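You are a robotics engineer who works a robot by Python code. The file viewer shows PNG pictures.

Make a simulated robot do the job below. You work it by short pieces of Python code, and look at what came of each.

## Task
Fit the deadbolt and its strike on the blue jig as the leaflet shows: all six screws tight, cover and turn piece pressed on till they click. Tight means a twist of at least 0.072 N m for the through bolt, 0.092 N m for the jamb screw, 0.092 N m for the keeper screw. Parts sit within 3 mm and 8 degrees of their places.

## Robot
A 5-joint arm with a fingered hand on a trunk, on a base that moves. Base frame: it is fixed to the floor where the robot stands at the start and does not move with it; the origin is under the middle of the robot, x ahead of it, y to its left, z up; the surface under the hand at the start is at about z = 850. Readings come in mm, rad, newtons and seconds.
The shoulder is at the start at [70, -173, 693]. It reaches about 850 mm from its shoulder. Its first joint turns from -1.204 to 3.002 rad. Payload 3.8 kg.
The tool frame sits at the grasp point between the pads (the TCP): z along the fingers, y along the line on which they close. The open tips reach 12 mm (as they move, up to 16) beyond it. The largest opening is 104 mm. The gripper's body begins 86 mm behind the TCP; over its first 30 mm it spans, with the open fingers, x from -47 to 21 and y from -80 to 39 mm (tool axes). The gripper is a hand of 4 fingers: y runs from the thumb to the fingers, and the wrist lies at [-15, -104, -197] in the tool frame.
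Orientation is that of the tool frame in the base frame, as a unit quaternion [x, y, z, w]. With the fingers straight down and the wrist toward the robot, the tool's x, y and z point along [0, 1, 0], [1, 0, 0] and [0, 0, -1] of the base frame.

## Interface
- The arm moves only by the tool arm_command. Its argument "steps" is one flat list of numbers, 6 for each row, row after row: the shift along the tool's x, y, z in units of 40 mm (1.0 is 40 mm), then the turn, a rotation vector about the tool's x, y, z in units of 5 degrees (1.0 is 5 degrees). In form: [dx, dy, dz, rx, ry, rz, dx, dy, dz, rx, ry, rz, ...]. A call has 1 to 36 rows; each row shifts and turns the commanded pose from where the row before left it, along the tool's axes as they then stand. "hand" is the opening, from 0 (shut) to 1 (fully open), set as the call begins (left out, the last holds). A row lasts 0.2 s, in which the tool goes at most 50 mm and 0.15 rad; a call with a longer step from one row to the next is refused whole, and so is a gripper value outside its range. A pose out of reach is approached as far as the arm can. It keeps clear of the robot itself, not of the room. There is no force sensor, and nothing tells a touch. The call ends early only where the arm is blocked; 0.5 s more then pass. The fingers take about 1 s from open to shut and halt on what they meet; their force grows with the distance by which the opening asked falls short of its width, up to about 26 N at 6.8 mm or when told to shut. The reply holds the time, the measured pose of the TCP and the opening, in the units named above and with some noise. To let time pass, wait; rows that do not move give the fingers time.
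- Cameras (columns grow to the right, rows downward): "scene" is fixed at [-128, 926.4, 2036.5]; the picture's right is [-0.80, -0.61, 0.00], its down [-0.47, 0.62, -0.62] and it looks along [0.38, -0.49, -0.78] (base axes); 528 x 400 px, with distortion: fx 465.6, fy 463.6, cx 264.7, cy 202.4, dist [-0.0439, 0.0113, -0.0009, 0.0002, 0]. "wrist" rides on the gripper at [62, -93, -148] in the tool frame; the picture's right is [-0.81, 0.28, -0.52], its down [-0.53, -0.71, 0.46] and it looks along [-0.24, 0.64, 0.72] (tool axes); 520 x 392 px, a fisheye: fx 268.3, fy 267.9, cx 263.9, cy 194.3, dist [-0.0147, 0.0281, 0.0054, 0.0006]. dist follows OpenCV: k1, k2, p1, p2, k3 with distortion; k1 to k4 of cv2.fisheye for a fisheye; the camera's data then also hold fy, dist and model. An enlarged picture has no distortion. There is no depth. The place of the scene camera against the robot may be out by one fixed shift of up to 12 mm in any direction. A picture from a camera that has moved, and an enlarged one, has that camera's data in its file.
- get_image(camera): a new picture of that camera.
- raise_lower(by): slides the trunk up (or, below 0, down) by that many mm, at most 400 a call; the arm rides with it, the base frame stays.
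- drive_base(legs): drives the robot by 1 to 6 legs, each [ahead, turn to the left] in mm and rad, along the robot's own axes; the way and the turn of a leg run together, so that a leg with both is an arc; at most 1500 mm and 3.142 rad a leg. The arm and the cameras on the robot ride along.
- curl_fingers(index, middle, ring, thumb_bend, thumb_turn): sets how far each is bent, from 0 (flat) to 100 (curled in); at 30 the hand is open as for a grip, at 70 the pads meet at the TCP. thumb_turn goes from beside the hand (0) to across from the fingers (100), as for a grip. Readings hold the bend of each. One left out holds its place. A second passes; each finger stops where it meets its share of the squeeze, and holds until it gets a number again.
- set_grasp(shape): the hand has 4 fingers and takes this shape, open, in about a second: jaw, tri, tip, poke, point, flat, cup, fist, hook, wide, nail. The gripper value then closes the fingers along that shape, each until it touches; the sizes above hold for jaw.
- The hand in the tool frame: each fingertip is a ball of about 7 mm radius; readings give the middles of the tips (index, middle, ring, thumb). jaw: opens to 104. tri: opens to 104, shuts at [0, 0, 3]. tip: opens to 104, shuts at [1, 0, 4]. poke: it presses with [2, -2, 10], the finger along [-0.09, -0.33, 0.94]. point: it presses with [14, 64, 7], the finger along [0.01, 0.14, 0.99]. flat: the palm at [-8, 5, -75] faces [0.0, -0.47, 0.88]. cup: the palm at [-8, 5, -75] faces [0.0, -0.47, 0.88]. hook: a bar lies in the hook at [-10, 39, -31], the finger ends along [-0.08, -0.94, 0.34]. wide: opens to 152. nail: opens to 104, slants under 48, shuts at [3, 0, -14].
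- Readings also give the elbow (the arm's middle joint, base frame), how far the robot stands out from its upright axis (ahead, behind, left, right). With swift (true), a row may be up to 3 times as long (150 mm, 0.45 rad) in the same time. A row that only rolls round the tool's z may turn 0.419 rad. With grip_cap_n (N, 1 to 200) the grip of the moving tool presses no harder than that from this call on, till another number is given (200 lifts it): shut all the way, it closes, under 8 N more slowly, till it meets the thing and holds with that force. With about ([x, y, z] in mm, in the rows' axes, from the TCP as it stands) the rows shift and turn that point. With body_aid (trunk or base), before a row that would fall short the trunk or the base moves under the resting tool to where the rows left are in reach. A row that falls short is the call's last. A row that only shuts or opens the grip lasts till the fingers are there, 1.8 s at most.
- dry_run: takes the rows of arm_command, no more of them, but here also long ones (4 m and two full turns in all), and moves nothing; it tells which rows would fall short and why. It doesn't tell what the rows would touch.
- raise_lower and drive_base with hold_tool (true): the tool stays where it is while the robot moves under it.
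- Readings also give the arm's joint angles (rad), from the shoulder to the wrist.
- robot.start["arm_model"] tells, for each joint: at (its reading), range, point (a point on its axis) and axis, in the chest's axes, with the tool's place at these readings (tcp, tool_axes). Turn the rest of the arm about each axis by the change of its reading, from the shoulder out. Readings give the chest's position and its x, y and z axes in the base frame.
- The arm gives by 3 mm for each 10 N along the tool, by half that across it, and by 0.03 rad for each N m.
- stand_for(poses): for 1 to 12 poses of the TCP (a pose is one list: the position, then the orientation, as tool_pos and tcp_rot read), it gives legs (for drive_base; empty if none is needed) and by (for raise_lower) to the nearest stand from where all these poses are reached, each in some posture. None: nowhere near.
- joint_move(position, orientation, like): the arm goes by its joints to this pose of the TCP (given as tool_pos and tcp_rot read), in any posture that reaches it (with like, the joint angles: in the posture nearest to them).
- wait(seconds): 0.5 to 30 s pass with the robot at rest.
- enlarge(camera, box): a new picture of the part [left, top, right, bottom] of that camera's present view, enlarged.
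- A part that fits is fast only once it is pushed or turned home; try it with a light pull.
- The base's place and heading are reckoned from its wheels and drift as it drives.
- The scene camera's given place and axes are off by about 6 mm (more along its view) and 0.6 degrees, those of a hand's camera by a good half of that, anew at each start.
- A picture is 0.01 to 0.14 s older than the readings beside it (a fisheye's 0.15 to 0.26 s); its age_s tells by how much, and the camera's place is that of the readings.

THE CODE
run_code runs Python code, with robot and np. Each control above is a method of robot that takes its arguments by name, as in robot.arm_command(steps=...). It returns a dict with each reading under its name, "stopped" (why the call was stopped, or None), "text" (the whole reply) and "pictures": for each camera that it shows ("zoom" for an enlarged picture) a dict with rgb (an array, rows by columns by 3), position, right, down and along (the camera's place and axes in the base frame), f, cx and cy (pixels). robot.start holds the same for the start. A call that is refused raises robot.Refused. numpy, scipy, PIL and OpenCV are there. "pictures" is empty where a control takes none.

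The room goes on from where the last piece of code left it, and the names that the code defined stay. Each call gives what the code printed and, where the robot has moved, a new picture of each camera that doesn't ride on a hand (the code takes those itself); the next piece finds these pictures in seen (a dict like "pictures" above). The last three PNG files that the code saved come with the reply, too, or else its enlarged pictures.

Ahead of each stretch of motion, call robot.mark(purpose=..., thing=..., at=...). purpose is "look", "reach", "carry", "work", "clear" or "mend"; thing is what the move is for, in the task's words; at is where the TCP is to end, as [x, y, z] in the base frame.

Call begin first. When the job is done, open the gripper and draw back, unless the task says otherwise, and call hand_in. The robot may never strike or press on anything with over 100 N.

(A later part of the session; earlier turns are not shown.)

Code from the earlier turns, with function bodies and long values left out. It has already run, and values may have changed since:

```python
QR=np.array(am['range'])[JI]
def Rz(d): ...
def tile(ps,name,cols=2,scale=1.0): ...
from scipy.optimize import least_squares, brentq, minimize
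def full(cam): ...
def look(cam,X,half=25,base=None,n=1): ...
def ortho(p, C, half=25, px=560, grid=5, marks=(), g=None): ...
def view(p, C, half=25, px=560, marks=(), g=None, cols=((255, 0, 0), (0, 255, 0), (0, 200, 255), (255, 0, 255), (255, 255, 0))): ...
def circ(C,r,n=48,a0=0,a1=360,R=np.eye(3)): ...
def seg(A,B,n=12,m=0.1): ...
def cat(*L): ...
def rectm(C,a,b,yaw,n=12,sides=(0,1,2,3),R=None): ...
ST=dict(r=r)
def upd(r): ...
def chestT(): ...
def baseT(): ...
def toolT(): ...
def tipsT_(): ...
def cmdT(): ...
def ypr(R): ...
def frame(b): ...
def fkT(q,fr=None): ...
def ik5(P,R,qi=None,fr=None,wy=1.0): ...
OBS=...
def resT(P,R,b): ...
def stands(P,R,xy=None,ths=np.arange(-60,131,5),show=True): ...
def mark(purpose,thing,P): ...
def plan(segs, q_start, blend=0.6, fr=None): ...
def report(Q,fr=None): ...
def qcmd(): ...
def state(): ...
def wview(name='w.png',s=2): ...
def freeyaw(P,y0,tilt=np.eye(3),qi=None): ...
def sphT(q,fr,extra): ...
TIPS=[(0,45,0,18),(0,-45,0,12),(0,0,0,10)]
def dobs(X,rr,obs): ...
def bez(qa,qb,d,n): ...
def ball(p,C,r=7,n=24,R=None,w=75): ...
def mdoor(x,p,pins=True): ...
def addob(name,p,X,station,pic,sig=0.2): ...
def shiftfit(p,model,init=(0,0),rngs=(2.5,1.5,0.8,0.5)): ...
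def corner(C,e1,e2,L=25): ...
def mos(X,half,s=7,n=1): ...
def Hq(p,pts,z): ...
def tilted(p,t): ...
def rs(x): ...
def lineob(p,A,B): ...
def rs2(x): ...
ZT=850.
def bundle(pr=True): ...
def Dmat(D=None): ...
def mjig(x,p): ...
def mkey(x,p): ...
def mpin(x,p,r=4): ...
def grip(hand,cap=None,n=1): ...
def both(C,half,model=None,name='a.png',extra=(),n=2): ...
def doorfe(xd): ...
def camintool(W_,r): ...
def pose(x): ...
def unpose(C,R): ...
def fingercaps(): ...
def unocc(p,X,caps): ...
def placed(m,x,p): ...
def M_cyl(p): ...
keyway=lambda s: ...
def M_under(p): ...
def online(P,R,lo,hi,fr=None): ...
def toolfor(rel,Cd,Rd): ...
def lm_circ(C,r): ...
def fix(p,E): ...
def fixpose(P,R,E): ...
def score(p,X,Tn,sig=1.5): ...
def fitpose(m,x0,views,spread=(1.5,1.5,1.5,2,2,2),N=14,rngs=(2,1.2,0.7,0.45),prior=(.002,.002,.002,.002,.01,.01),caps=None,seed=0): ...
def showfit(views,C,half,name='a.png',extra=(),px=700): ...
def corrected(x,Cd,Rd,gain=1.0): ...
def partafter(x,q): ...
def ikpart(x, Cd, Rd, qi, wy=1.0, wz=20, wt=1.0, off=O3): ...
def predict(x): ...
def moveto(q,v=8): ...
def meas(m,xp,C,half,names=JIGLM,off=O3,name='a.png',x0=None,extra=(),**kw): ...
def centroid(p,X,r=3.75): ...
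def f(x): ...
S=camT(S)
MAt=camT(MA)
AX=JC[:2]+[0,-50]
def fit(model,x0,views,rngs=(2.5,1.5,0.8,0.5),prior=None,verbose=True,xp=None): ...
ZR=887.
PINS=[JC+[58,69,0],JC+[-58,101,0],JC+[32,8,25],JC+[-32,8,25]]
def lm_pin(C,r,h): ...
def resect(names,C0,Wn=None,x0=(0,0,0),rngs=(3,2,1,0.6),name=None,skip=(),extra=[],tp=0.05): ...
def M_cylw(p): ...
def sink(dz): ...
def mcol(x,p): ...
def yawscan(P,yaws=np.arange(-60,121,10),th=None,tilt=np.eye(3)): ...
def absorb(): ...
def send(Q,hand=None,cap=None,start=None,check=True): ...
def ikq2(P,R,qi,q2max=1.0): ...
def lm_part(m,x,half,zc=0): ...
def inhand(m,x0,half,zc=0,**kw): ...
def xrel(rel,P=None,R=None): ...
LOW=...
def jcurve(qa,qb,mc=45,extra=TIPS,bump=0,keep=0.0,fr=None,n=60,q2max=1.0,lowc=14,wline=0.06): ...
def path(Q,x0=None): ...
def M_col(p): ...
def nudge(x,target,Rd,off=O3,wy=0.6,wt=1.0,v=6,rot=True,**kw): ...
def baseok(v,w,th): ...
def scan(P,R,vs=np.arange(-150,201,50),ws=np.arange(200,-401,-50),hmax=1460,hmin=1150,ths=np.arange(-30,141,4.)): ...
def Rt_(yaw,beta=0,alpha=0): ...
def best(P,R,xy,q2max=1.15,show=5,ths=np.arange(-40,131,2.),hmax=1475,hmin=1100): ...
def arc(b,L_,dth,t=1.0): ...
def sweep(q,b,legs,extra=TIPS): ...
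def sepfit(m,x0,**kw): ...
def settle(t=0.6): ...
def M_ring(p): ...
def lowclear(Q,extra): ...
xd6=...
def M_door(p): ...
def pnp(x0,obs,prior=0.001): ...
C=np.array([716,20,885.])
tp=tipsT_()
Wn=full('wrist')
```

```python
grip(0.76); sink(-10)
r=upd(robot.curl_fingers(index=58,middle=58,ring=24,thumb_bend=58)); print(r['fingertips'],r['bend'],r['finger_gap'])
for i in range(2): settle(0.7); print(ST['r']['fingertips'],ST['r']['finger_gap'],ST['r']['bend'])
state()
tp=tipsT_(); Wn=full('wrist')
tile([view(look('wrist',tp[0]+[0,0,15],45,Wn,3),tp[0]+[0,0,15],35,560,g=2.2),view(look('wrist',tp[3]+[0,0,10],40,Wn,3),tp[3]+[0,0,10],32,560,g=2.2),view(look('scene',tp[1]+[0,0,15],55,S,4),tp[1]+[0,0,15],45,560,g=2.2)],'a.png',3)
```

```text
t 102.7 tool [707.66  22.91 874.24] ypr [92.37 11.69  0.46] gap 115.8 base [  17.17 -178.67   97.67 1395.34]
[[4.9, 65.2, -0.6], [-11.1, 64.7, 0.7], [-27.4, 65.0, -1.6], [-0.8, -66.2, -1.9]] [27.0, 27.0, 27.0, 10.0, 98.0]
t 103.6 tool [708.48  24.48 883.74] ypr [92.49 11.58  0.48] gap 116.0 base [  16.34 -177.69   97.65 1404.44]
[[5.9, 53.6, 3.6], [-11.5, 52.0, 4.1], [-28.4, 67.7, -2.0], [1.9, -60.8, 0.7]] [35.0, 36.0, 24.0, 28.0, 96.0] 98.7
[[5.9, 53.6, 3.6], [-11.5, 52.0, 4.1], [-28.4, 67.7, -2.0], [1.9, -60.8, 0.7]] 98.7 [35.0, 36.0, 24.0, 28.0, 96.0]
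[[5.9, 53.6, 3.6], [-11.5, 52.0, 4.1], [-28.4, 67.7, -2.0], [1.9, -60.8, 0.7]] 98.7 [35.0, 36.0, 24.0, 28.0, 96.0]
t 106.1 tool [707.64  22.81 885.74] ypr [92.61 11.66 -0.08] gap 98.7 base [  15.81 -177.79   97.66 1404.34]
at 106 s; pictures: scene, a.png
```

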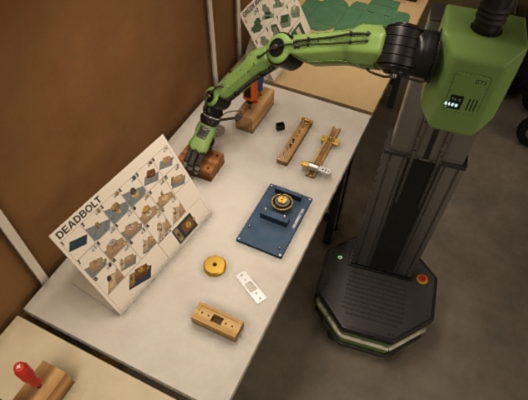

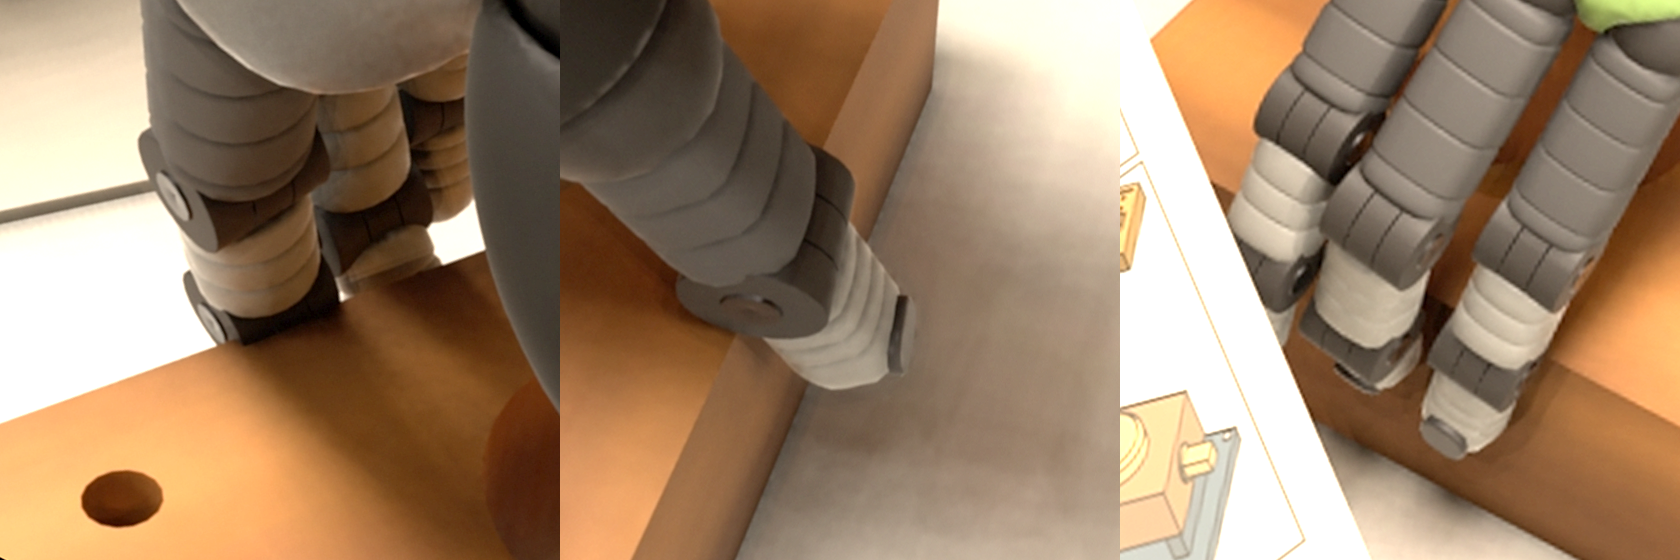

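```python
def M_door(p): 
    o=[rectm([0,0,42.8],135.1,100,0,20),circ([7.6,0,42.8],26.9),circ([-50.45,32,42.8],4.3,20),circ([-50.45,-32,42.8],4.3,20)]
    c=p['position']
    for i,j in ((1,1),(1,-1),(-1,1),(-1,-1)):
        vx,vy=i*c[0]>67.5,j*c[1]>50
        if vx or vy: o.append(seg([i*67.55,j*50,0],[i*67.55,j*50,42.8],10))
    for i in (1,-1):
        if i*c[0]>67.5: o.append(seg([i*67.55,-50,0],[i*67.55,50,0],16))
        if i*c[1]>50: o.append(seg([-67.55,i*50,0],[67.55,i*50,0],16))
    return cat(*o)
def palm():
    P,R=toolT(); return [(P+R@np.array(a),P+R@np.array(b),rr) for a,b,rr in (([-10,35,-80],[-15,-30,-135],36),([-15,-30,-135],[-15,-104,-197],45),([62,-93,-148],[20,-80,-160],22))]
def doorfit(x0,E=None,N=8,spread=(2,2,2,1,2,2),name='a.png'):
    C=np.array(x0[:3])+[0,0,25]; a=fix(look('wrist',C,115,None,3),E); b=mos(C,100,7,1); ST['views']=[a,b]
    x=fitpose(M_door,x0,[a,b],spread=spread,N=N,rngs=(4,2.5,1.5,0.8,0.5),caps=fingercaps()+palm()[:1]); showfit([a,b],C,95,name); return x
xd6=np.r_[718.4,19.8,ZT,2.5,0,0]; xd6=doorfit(xd6,N=4,name='b.png'); xd6
mark('carry','door block',[390,80,920]); sink(-12); settle(); print(ST['r']['fingertips'],ST['r']['finger_gap'])
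x=doorfit(xd6+[0,0,10,0,0,0]); C,R=pose(x); print((tipsT_()-C)@R)
```

```text
score 0.593 [719.71  21.55 851.03   1.55   0.12  -0.56]
  score 0.586 [719.81  22.18 850.68   2.02   0.34  -0.17]
  score 0.581 [719.85  22.16 850.48   2.18   0.23  -0.19]
t 107.0 tool [708.89  21.95 896.54] ypr [92.6  11.47  0.5 ] gap 98.5 base [  18.05 -176.8    97.66 1416.34]
[[6.9, 52.4, 3.4], [-11.5, 52.0, 4.1], [-28.4, 67.7, -2.0], [2.7, -60.5, 1.3]] 98.5
  score 0.618 [719.18  21.86 860.1    1.01   1.57   0.46]
  score 0.617 [718.59  21.76 859.46   0.97   1.47   1.26]
  score 0.617 [719.14  21.92 860.11   1.06   1.6    0.5 ]
[[-17.726  53.366  30.116]
 [  0.422  53.553  33.251]
 [ 15.247  69.927  42.274]
 [-10.948 -59.264  36.207]]
at 108 s; pictures: scene, b.png, a.png
```

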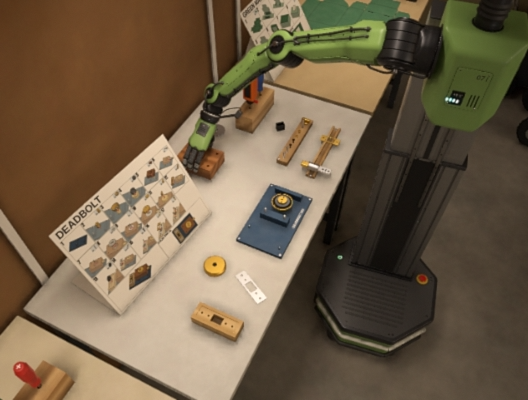

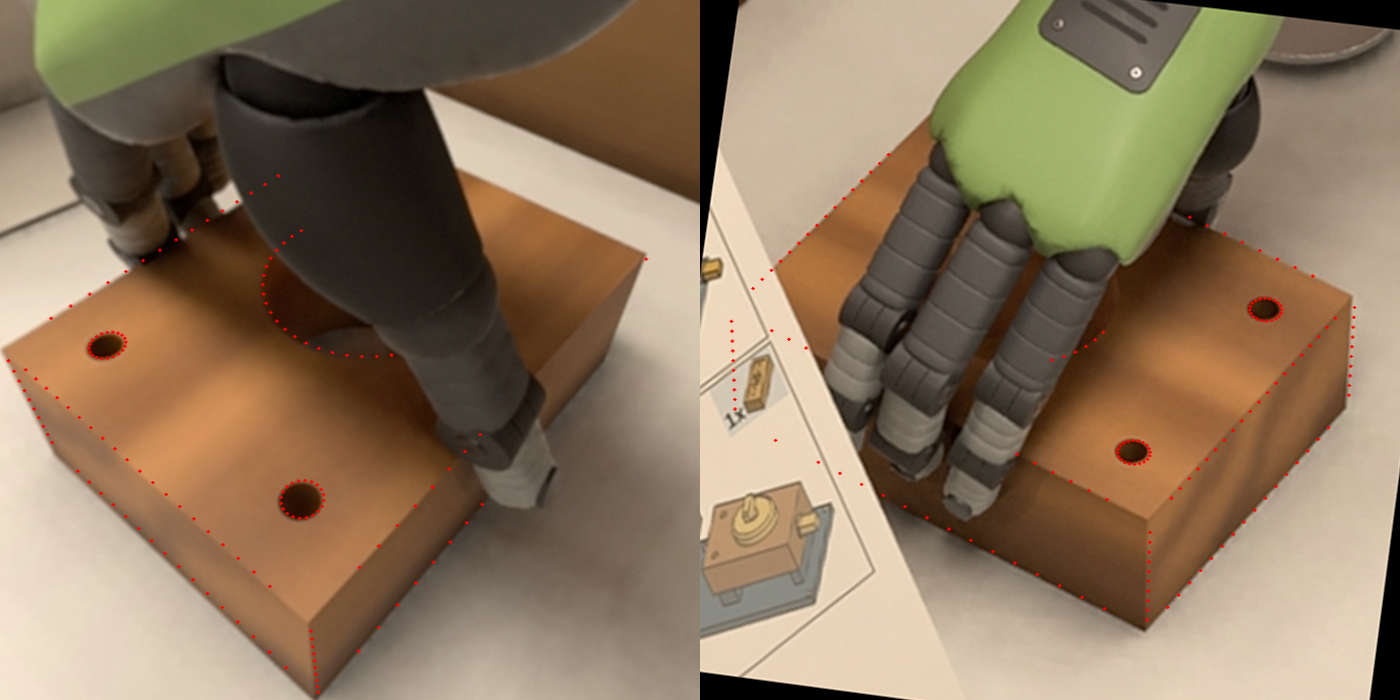

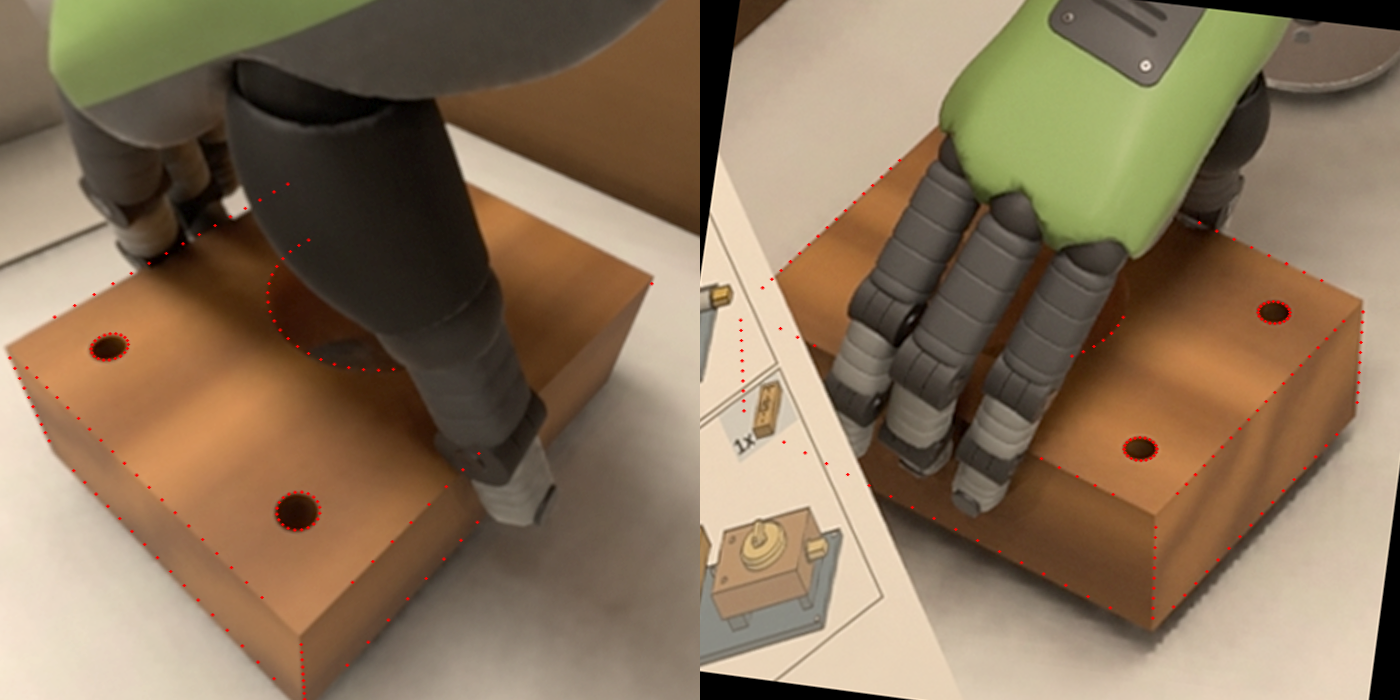

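```python
a0=ST['views'][0]; settle(2.0); print(ST['r']['fingertips'],ST['r']['finger_gap'],ST['r']['bend'])
x2=doorfit(x,N=5,spread=(.7,.7,.7,.5,1,1)); C,R=pose(x2); print((tipsT_()-C)@R)
```

```text
[[6.9, 52.4, 3.4], [-11.5, 52.0, 4.1], [-28.4, 67.7, -2.0], [2.7, -60.5, 1.3]] 98.5 [35.0, 36.0, 24.0, 30.0, 96.0]
  score 0.621 [718.87  22.09 859.94   0.98   1.65   0.73]
  score 0.617 [718.62  21.78 859.52   0.82   1.51   1.09]
  score 0.617 [718.66  21.81 859.46   0.84   1.52   1.14]
[[-17.67   53.288  30.126]
 [  0.464  53.49   33.343]
 [ 15.239  69.885  42.41 ]
 [-10.859 -59.329  36.409]]
at 110 s; pictures: scene, a.png
```

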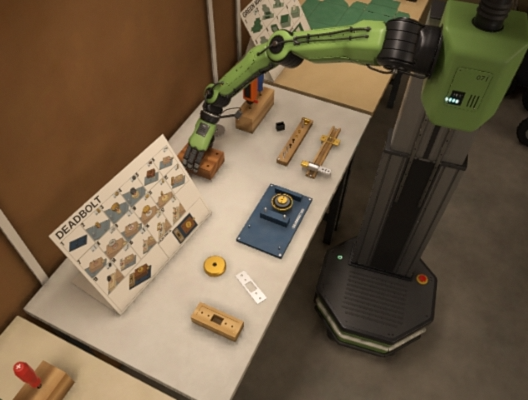

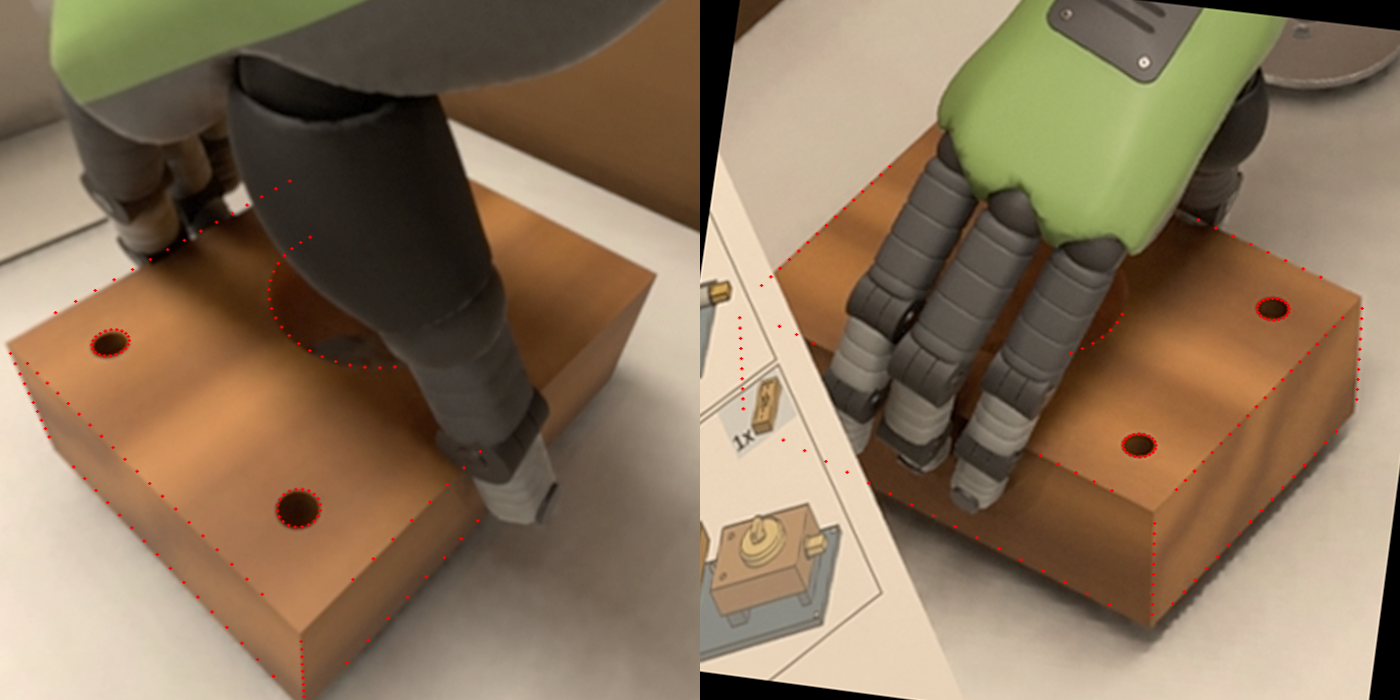

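```python
qs=qcmd(); Pc,Rc0=ST['cmd']; xw=x2.copy(); C,R=pose(xw); rel=(Rc0.T@(C-Pc),Rc0.T@R); print(rel[0])
DP=np.array([AX[0],AX[1]+7.6,ZR]); Pt,Rt=toolfor(rel,DP,Rz(-90)); print(Pt,ypr(Rt))
_=stands(Pt+[0,0,20],Rt,ths=[baseT()[2]-2,baseT()[2],baseT()[2]+2])
for t in np.linspace(0,1,11):
    row=[]
    for pw in (0.7,1,1.4):
        Cd=C+(DP-C)*t; P_,R_=toolfor(rel,Cd,Rz(1-91*t**pw)); 
        P2=online(P_,R_,820,1020); s=resT(P2,R_,baseT()); row.append(f'z{Cd[2]+P2[2]-P_[2]:.0f} q2 {s[0][1]:.2f} q1 {s[0][0]:.2f}')
    print(t.round(1),Cd[:2].round(0),row)
```

```text
[-2.933 -1.392 38.192]
[392.446  90.655 923.578] [  1.738  -1.277 -12.537]
th  95.7 h  1435 q [-0.41  0.61  2.06 -1.94  1.73] sens [ 0.24 -0.06  0.14] (143, 'table') los 27
th  97.7 h  1459 q [-0.44  0.6   1.99 -1.86  1.77] sens [ 0.21 -0.04  0.14] (143, 'table') los 27
th  99.7 h  1482 q [-0.46  0.59  1.91 -1.78  1.81] sens [ 0.19 -0.02  0.13] (143, 'table') los 27
0.0 [719.  22.] ['z857 q2 1.09 q1 -0.83', 'z857 q2 1.09 q1 -0.83', 'z857 q2 1.09 q1 -0.83']
0.1 [686.  28.] ['z804 q2 0.99 q1 -0.76', 'z814 q2 1.01 q1 -0.78', 'z822 q2 1.03 q1 -0.80']
residual deg 0.8070631860196732
residual deg 0.6727362068569447
0.2 [653.  34.] ['z783 q2 0.94 q1 -0.74', 'z783 q2 0.93 q1 -0.74', 'z789 q2 0.95 q1 -0.75']
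residual deg 1.2459232535568319
residual deg 3.043311649447287
residual deg 3.1895829302174246
0.3 [620.  39.] ['z783 q2 0.93 q1 -0.77', 'z783 q2 0.93 q1 -0.80', 'z783 q2 0.93 q1 -0.81']
residual deg 3.205327735388234
residual deg 4.702454442814273
0.4 [587.  45.] ['z837 q2 1.14 q1 -0.99', 'z783 q2 0.91 q1 -0.79', 'z783 q2 0.92 q1 -0.83']
residual deg 0.0017209673184228173
residual deg 1.5000278478723665
residual deg 4.748877733442117
0.5 [555.  51.] ['z783 q2 0.84 q1 -0.70', 'z838 q2 1.11 q1 -0.98', 'z783 q2 0.87 q1 -0.80']
residual deg 2.0488364814392184
0.6 [522.  56.] ['z786 q2 0.78 q1 -0.64', 'z815 q2 0.90 q1 -0.78', 'z858 q2 1.17 q1 -1.04']
0.7 [489.  62.] ['z795 q2 0.73 q1 -0.59', 'z813 q2 0.79 q1 -0.68', 'z836 q2 0.91 q1 -0.79']
0.8 [456.  68.] ['z811 q2 0.68 q1 -0.55', 'z823 q2 0.72 q1 -0.60', 'z836 q2 0.77 q1 -0.66']
0.9 [423.  74.] ['z834 q2 0.64 q1 -0.50', 'z840 q2 0.66 q1 -0.52', 'z848 q2 0.68 q1 -0.55']
1.0 [390.  79.] ['z864 q2 0.60 q1 -0.44', 'z864 q2 0.60 q1 -0.44', 'z864 q2 0.60 q1 -0.44']
at 110 s; pictures: scene
```

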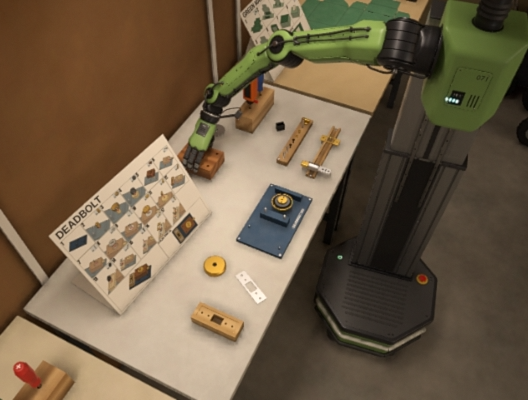

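```python
def jcurve(qa,qb,mc=45,extra=TIPS,bump=0,keep=0.0,up=None,fr=None,n=60,q2max=1.0,lowc=14,wline=0.06,mce=None):
    fr=fr or chestT(); ne=len(extra)
    def dd(q): X,rr=sphT(q,fr,extra); return np.r_[dobs(X,rr,OBS),dobs(X[-ne:],rr[-ne:],LOW)]
    ends=np.minimum(dd(qa),dd(qb)); need=np.minimum(np.r_[np.full(len(ends)-2*ne,mc),np.full(ne,mc if mce is None else mce),np.full(ne,lowc)],ends)
    Pa,Ra=fkT(qa,fr);Pb,Rb_=fkT(qb,fr); N=16; t=np.linspace(0,1,N+1)[1:]; lim=np.maximum(q2max,qa[1]+(qb[1]-qa[1])*t)
    line=Pa+(Pb-Pa)*t[:,None]+np.outer(4*t*(1-t),[0,0,bump]); u=np.array([0,0,1.]) if up is None else up
    def f(d):
        Q=bez(qa,qb,d,N); F=[fkT(q,fr) for q in Q]; P=np.array([Pa]+[x[0] for x in F]); o=[np.diff(P,axis=0).ravel()*0.1,np.diff(np.vstack([qa,Q]),axis=0).ravel()*25,((P[1:]-line)*[1,1,2.5]).ravel()*wline]
        o+=[np.maximum(need-dd(q),0)*0.9 for q in Q[:-1]]
        o+=[np.maximum(QR[:,0]+0.04-Q[:-1],0).ravel()*300,np.maximum(Q[:-1]-QR[:,1]+0.04,0).ravel()*300,np.maximum(Q[:,1]-lim,0)*100]
        if keep: o+=[np.array([(x[1]@u-(Ra@u*(1-tt)+Rb_@u*tt))[:2] for x,tt in zip(F,t)]).ravel()*keep]
        return np.concatenate(o)
    d=least_squares(f,np.zeros(10),max_nfev=50).x; return list(bez(qa,qb,d,n))
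LOW.pop('door')
b=baseT(); b[3]+=62; fr=frame(b)
Ph=online(Pt+[0,0,38],Rt,Pt[2],Pt[2]+70,fr); qh=ik5(Ph,Rt,fr=fr); print(Ph,qh)
EXD=[tuple(rel[0]+rel[1]@[i*62,j*45,5])+(6,) for i in(-1,0,1) for j in(-1,0,1)]+[(0,62,-10,14)]
c=jcurve(qs,qh,40,extra=EXD,keep=60,up=rel[1][:,2],fr=fr,q2max=1.12,wline=0.03,lowc=14,mce=18)
Q=plan([(c,30)],qs); report(Q,fr)
for q in Q:
    P,R=fkT(q,fr); X,rr=sphT(q,fr,EXD); print(xrel(rel,P,R).round(1),q[1].round(2),dobs(X[-10:],rr[-10:],OBS).min().round(),dobs(X[-10:],rr[-10:],LOW).min().round())
```

```text
[392.446  90.655 962.833] [-0.439  0.596  1.985 -1.859  1.773]
rows 23 clear (38, 'leaflet') end [392.4  90.7 962.8] [  1.74  -1.28 -12.54] [-0.44  0.6   1.99 -1.86  1.77]
[719.8  22.7 921.1  -0.4   1.2   1.3] 1.09 68.0 180.0
[721.2  24.4 917.8  -4.5   0.8   1.5] 1.09 65.0 182.0
[721.7  27.2 913.9  -9.4   0.5   1.6] 1.09 61.0 183.0
[720.4  31.  910.  -14.4   0.3   1.7] 1.1 57.0 180.0
[716.2  35.9 906.1 -19.5   0.3   1.7] 1.11 53.0 173.0
[707.9  42.  902.  -24.6   0.4   1.6] 1.11 49.0 162.0
[693.5  49.1 897.8 -29.4   0.6   1.3] 1.12 45.0 146.0
[672.6  56.2 894.4 -33.6   0.7   1.1] 1.12 41.0 125.0
[646.4  61.9 892.4 -36.9   0.7   0.8] 1.12 35.0 98.0
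[617.5  65.9 892.3 -39.4   0.6   0.6] 1.12 36.0 70.0
[588.3  68.2 894.4 -41.5   0.5   0.4] 1.11 37.0 42.0
[559.2  69.4 898.8 -43.5   0.5   0.2] 1.09 45.0 18.0
[530.7  70.  905.4 -46.1   0.6  -0.1] 1.07 47.0 16.0
[504.3  70.6 914.  -49.6   0.8  -0.6] 1.02 58.0 10.0
[482.8  71.2 922.3 -54.2   1.1  -1.2] 0.97 70.0 17.0
[467.3  71.9 928.2 -59.3   1.4  -1.7] 0.91 75.0 22.0
[455.2  72.5 931.4 -64.3   1.6  -2. ] 0.86 78.0 25.0
[444.2  73.1 932.6 -69.4   1.6  -2.1] 0.81 79.0 27.0
[433.1  74.  932.3 -74.5   1.4  -2. ] 0.75 79.0 27.0
[421.   75.1 930.9 -79.5   1.1  -1.6] 0.7 78.0 26.0
[407.9  76.7 929.  -84.4   0.7  -1. ] 0.65 77.0 24.0
[395.6  78.5 927.  -88.4   0.2  -0.3] 0.61 76.0 23.0
[390.3  79.4 926.3 -90.   -0.    0. ] 0.6 75.0 22.0
at 110 s; pictures: none, as the robot has not moved
```

```python
sink(-62); ST['cmd']=cmdT(); send(Q); settle(0.8); print(ST['r']['fingertips'])
xp=xrel(rel); print(xp); Wn=wview()
ST['E']=resect(['js0','js1','js2','js3','pin0','pin1'],xp[:3],x0=(-0.6,-1.3,-0.5),name='b.png',skip=['js0','js1']); xw=doorfit(xp,ST['E'],N=6)
```

```text
t 110.9 tool [708.4   23.57 957.24] ypr [92.6  11.47  0.5 ] gap 98.5 base [  18.68 -177.75   97.66 1478.94]
t 116.0 tool [393.37  88.27 963.44] ypr [  1.83  -1.37 -12.65] gap 98.4 base [  17.75 -176.75   97.66 1481.34]
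[[6.9, 52.4, 3.4], [-11.5, 52.0, 4.1], [-28.4, 67.7, -2.0], [4.6, -60.2, 2.2]]
[389.599  78.168 927.989 -89.761  -0.116   0.127]
resect [-0.36 -2.45  0.46  0.03 -0.02  0.03] {'js2': [-0.1, 0.1], 'js3': [0.1, -0.0], 'pin0': [-0.5, 0.0], 'pin1': [-0.1, -0.1]}
  score 0.732 [391.46  82.52 925.89 -90.22   0.13   0.36]
  score 0.731 [391.51  82.41 925.96 -90.16   0.01   0.31]
  score 0.731 [391.41  82.56 925.88 -90.28   0.15   0.39]
at 117 s; pictures: scene, w.png, b.png, a.png
```

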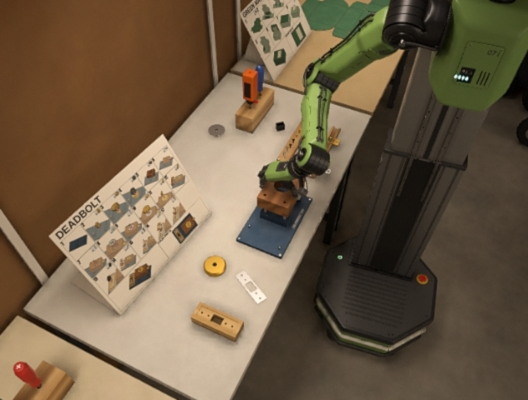

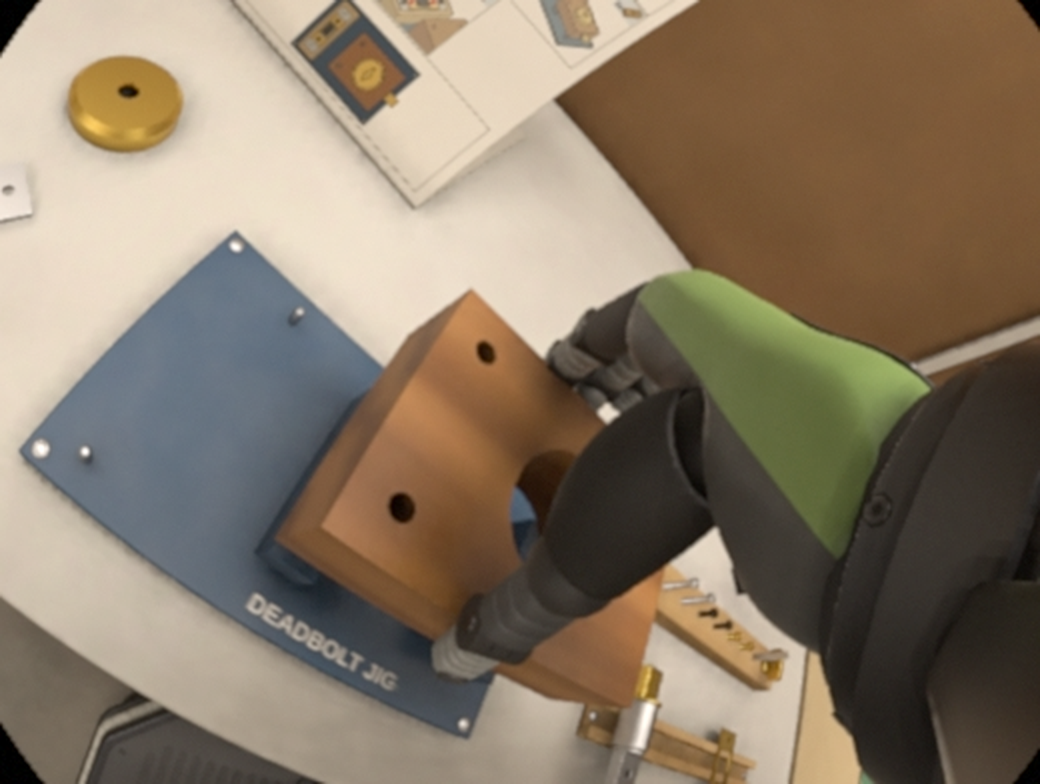

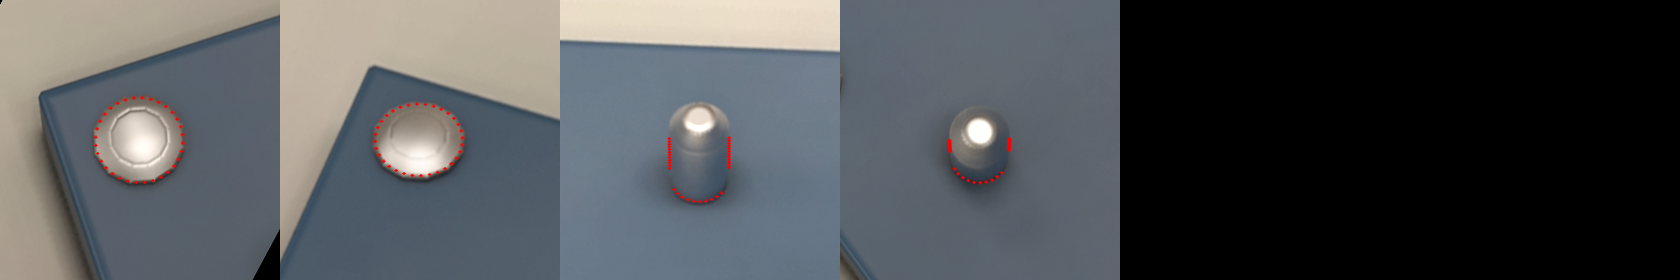

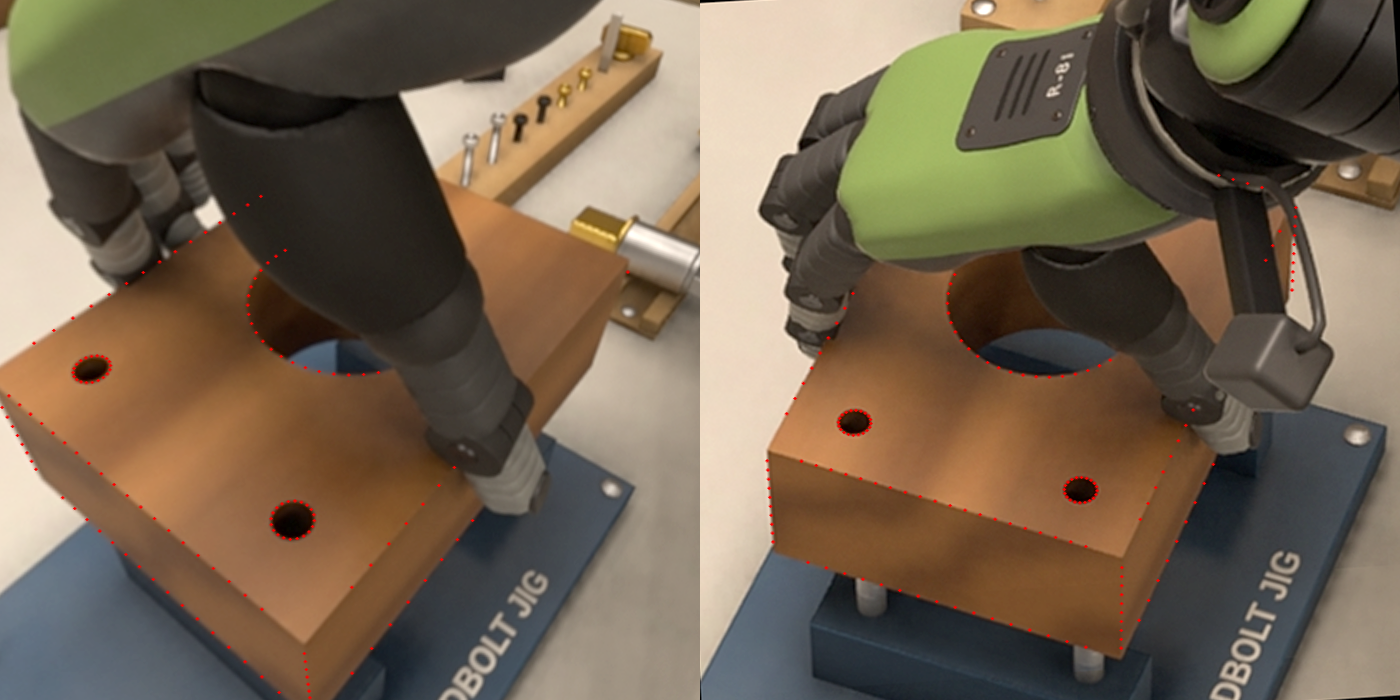

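```python
absorb(); xp=nudge(xw,[DP[0],DP[1],924.5],Rz(-90),wy=1); sink(20); settle()
xp[2]-=20; ST['E']=resect(['js1','js2','js3','pin0','pin1'],xp[:3],x0=(0,0,0)); xw=doorfit(xp,ST['E'],N=5,spread=(1,1,1,.5,.7,.7))
C,R=pose(xw); print([ (C+R@np.array(h)*1.0)[:2] for h in ([-50.45,32,0],[-50.45,-32,0])], PINS[2:])
```

```text
expect [390.3   79.4  924.5  -90.12   0.01   0.59] cmd [391.69  89.   961.16] [-0.45  0.59  1.98 -1.84  1.78]
t 117.3 tool [392.67  90.02 959.88] ypr [  1.99  -1.51 -12.64] gap 98.4 base [  18.09 -174.39   97.66 1480.88]
t 118.2 tool [391.06  89.62 940.88] ypr [  1.83  -1.61 -12.71] gap 98.4 base [  17.97 -175.49   97.66 1460.58]
resect [ 0.48  0.43  0.54 -0.04  0.06  0.08] {'js1': [-0.1, -0.8], 'js2': [0.0, 0.1], 'js3': [0.0, -0.1], 'pin0': [-0.6, 0.0], 'pin1': [-0.0, -0.0]}
  score 0.727 [390.6   80.02 904.09 -90.35   0.54   0.47]
  score 0.726 [390.65  79.98 904.01 -90.38   0.5    0.36]
  score 0.726 [390.63  79.96 903.89 -90.36   0.6    0.51]
[array([422.909, 130.279]), array([358.913, 130.663])] [array([422.3, 129.8, 887. ]), array([358.3, 129.8, 887. ])]
at 119 s; pictures: scene, a.png
```

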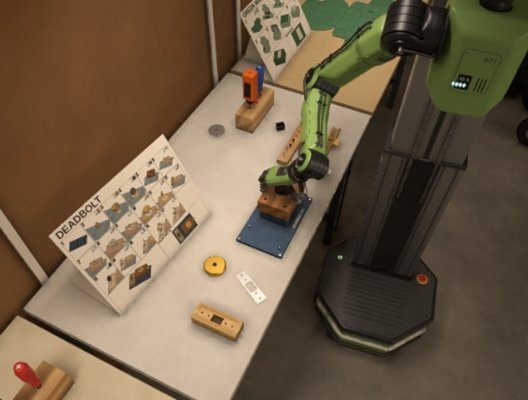

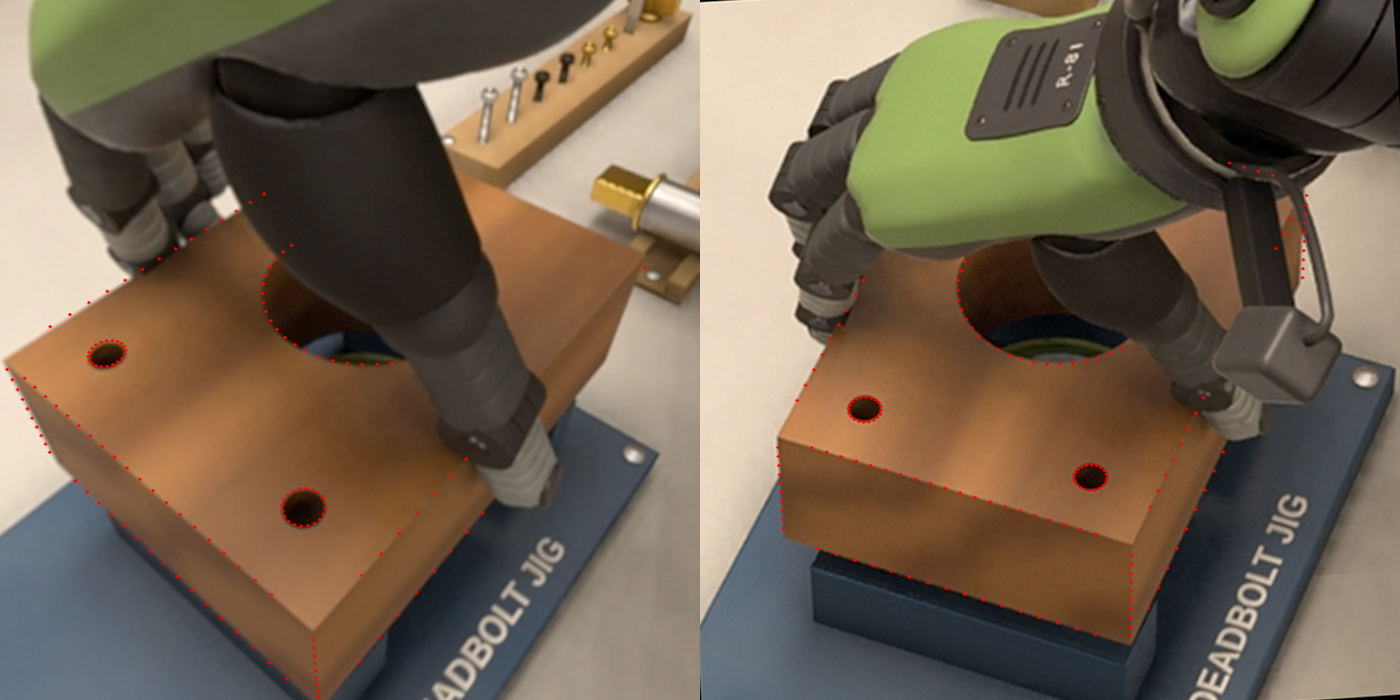

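```python
sink(19); settle()
xp=np.r_[DP,-90,0,0]; ST['E']=resect(['js1','js2','js3','pin0','pin1'],xp[:3],x0=(0.5,0.4,0.5)); xw=doorfit(xp,ST['E'],N=4,spread=(1,1,1,.5,.7,.7))
LA=np.array([385,-122,872.]); pL=mos(LA,75,8,3); Wn=full('wrist'); pLw=fix(look('wrist',LA+[20,0,0],60,Wn,3),ST['E'])
tile([view(pL,LA,68,800),ortho(pL,LA+[0,0,5],65,800,10)],'b.png')
```

```text
t 119.6 tool [390.16  90.21 922.48] ypr [  1.99  -1.43 -12.73] gap 98.3 base [  17.13 -176.14   97.65 1439.98]
resect [ 0.46 -0.91 -1.16  0.03 -0.02 -0.16] {'js1': [0.1, 0.0], 'js3': [0.0, 0.0], 'pin0': [-0.5, -0.0], 'pin1': [-0.2, -0.3]}
  score 0.701 [390.54  79.69 887.44 -89.89   0.27   0.29]
  score 0.701 [390.55  79.67 887.39 -89.87   0.28   0.3 ]
  score 0.700 [390.53  79.69 887.45 -89.88   0.27   0.31]
at 120 s; pictures: scene, a.png, b.png
```

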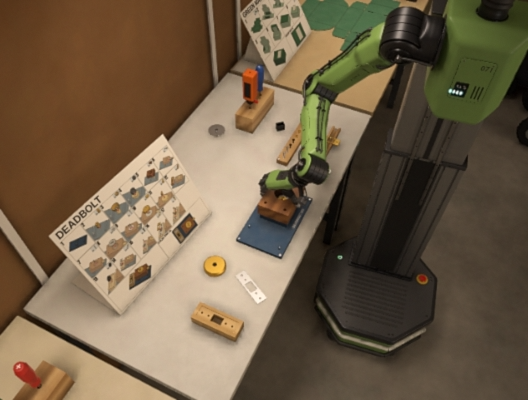

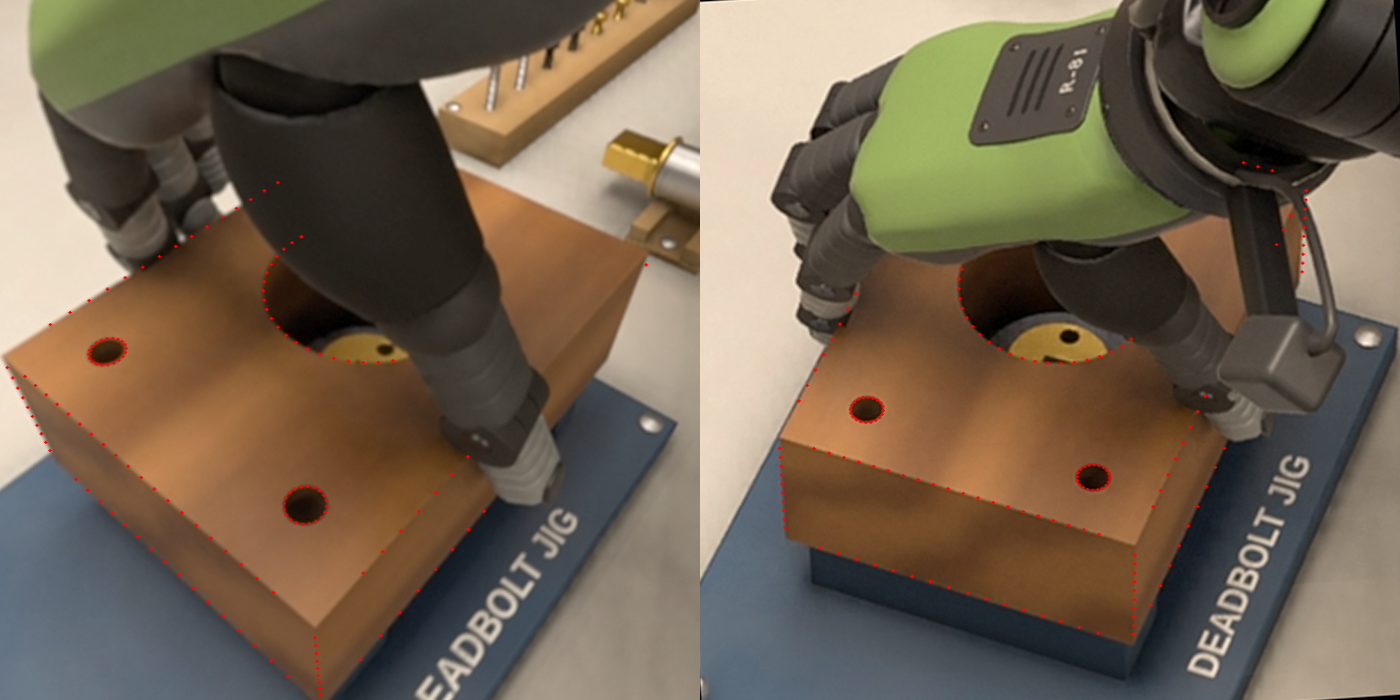

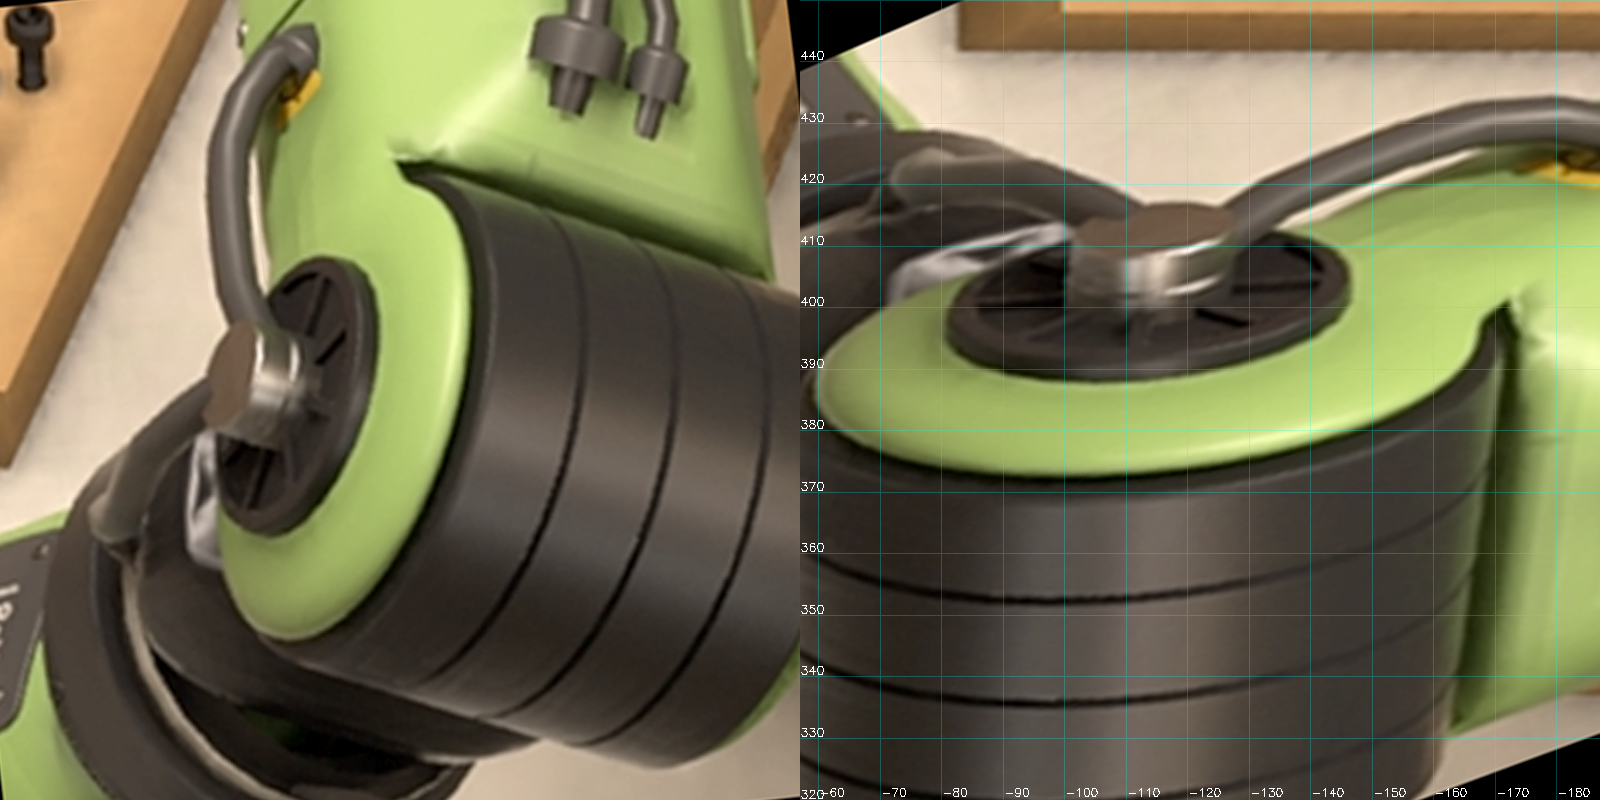

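```python
LA=np.array([378,-122,874.])
tile([view(MAt,LA,66,800),ortho(MAt,LA,65,800,10),view(pLw,LA+[25,0,0],50,800),view(fix(look('wrist',LA+[-20,0,0],60,Wn,3),ST['E']),LA+[-20,0,0],55,800)],'b.png')
```

```text
at 120 s; pictures: b.png
```

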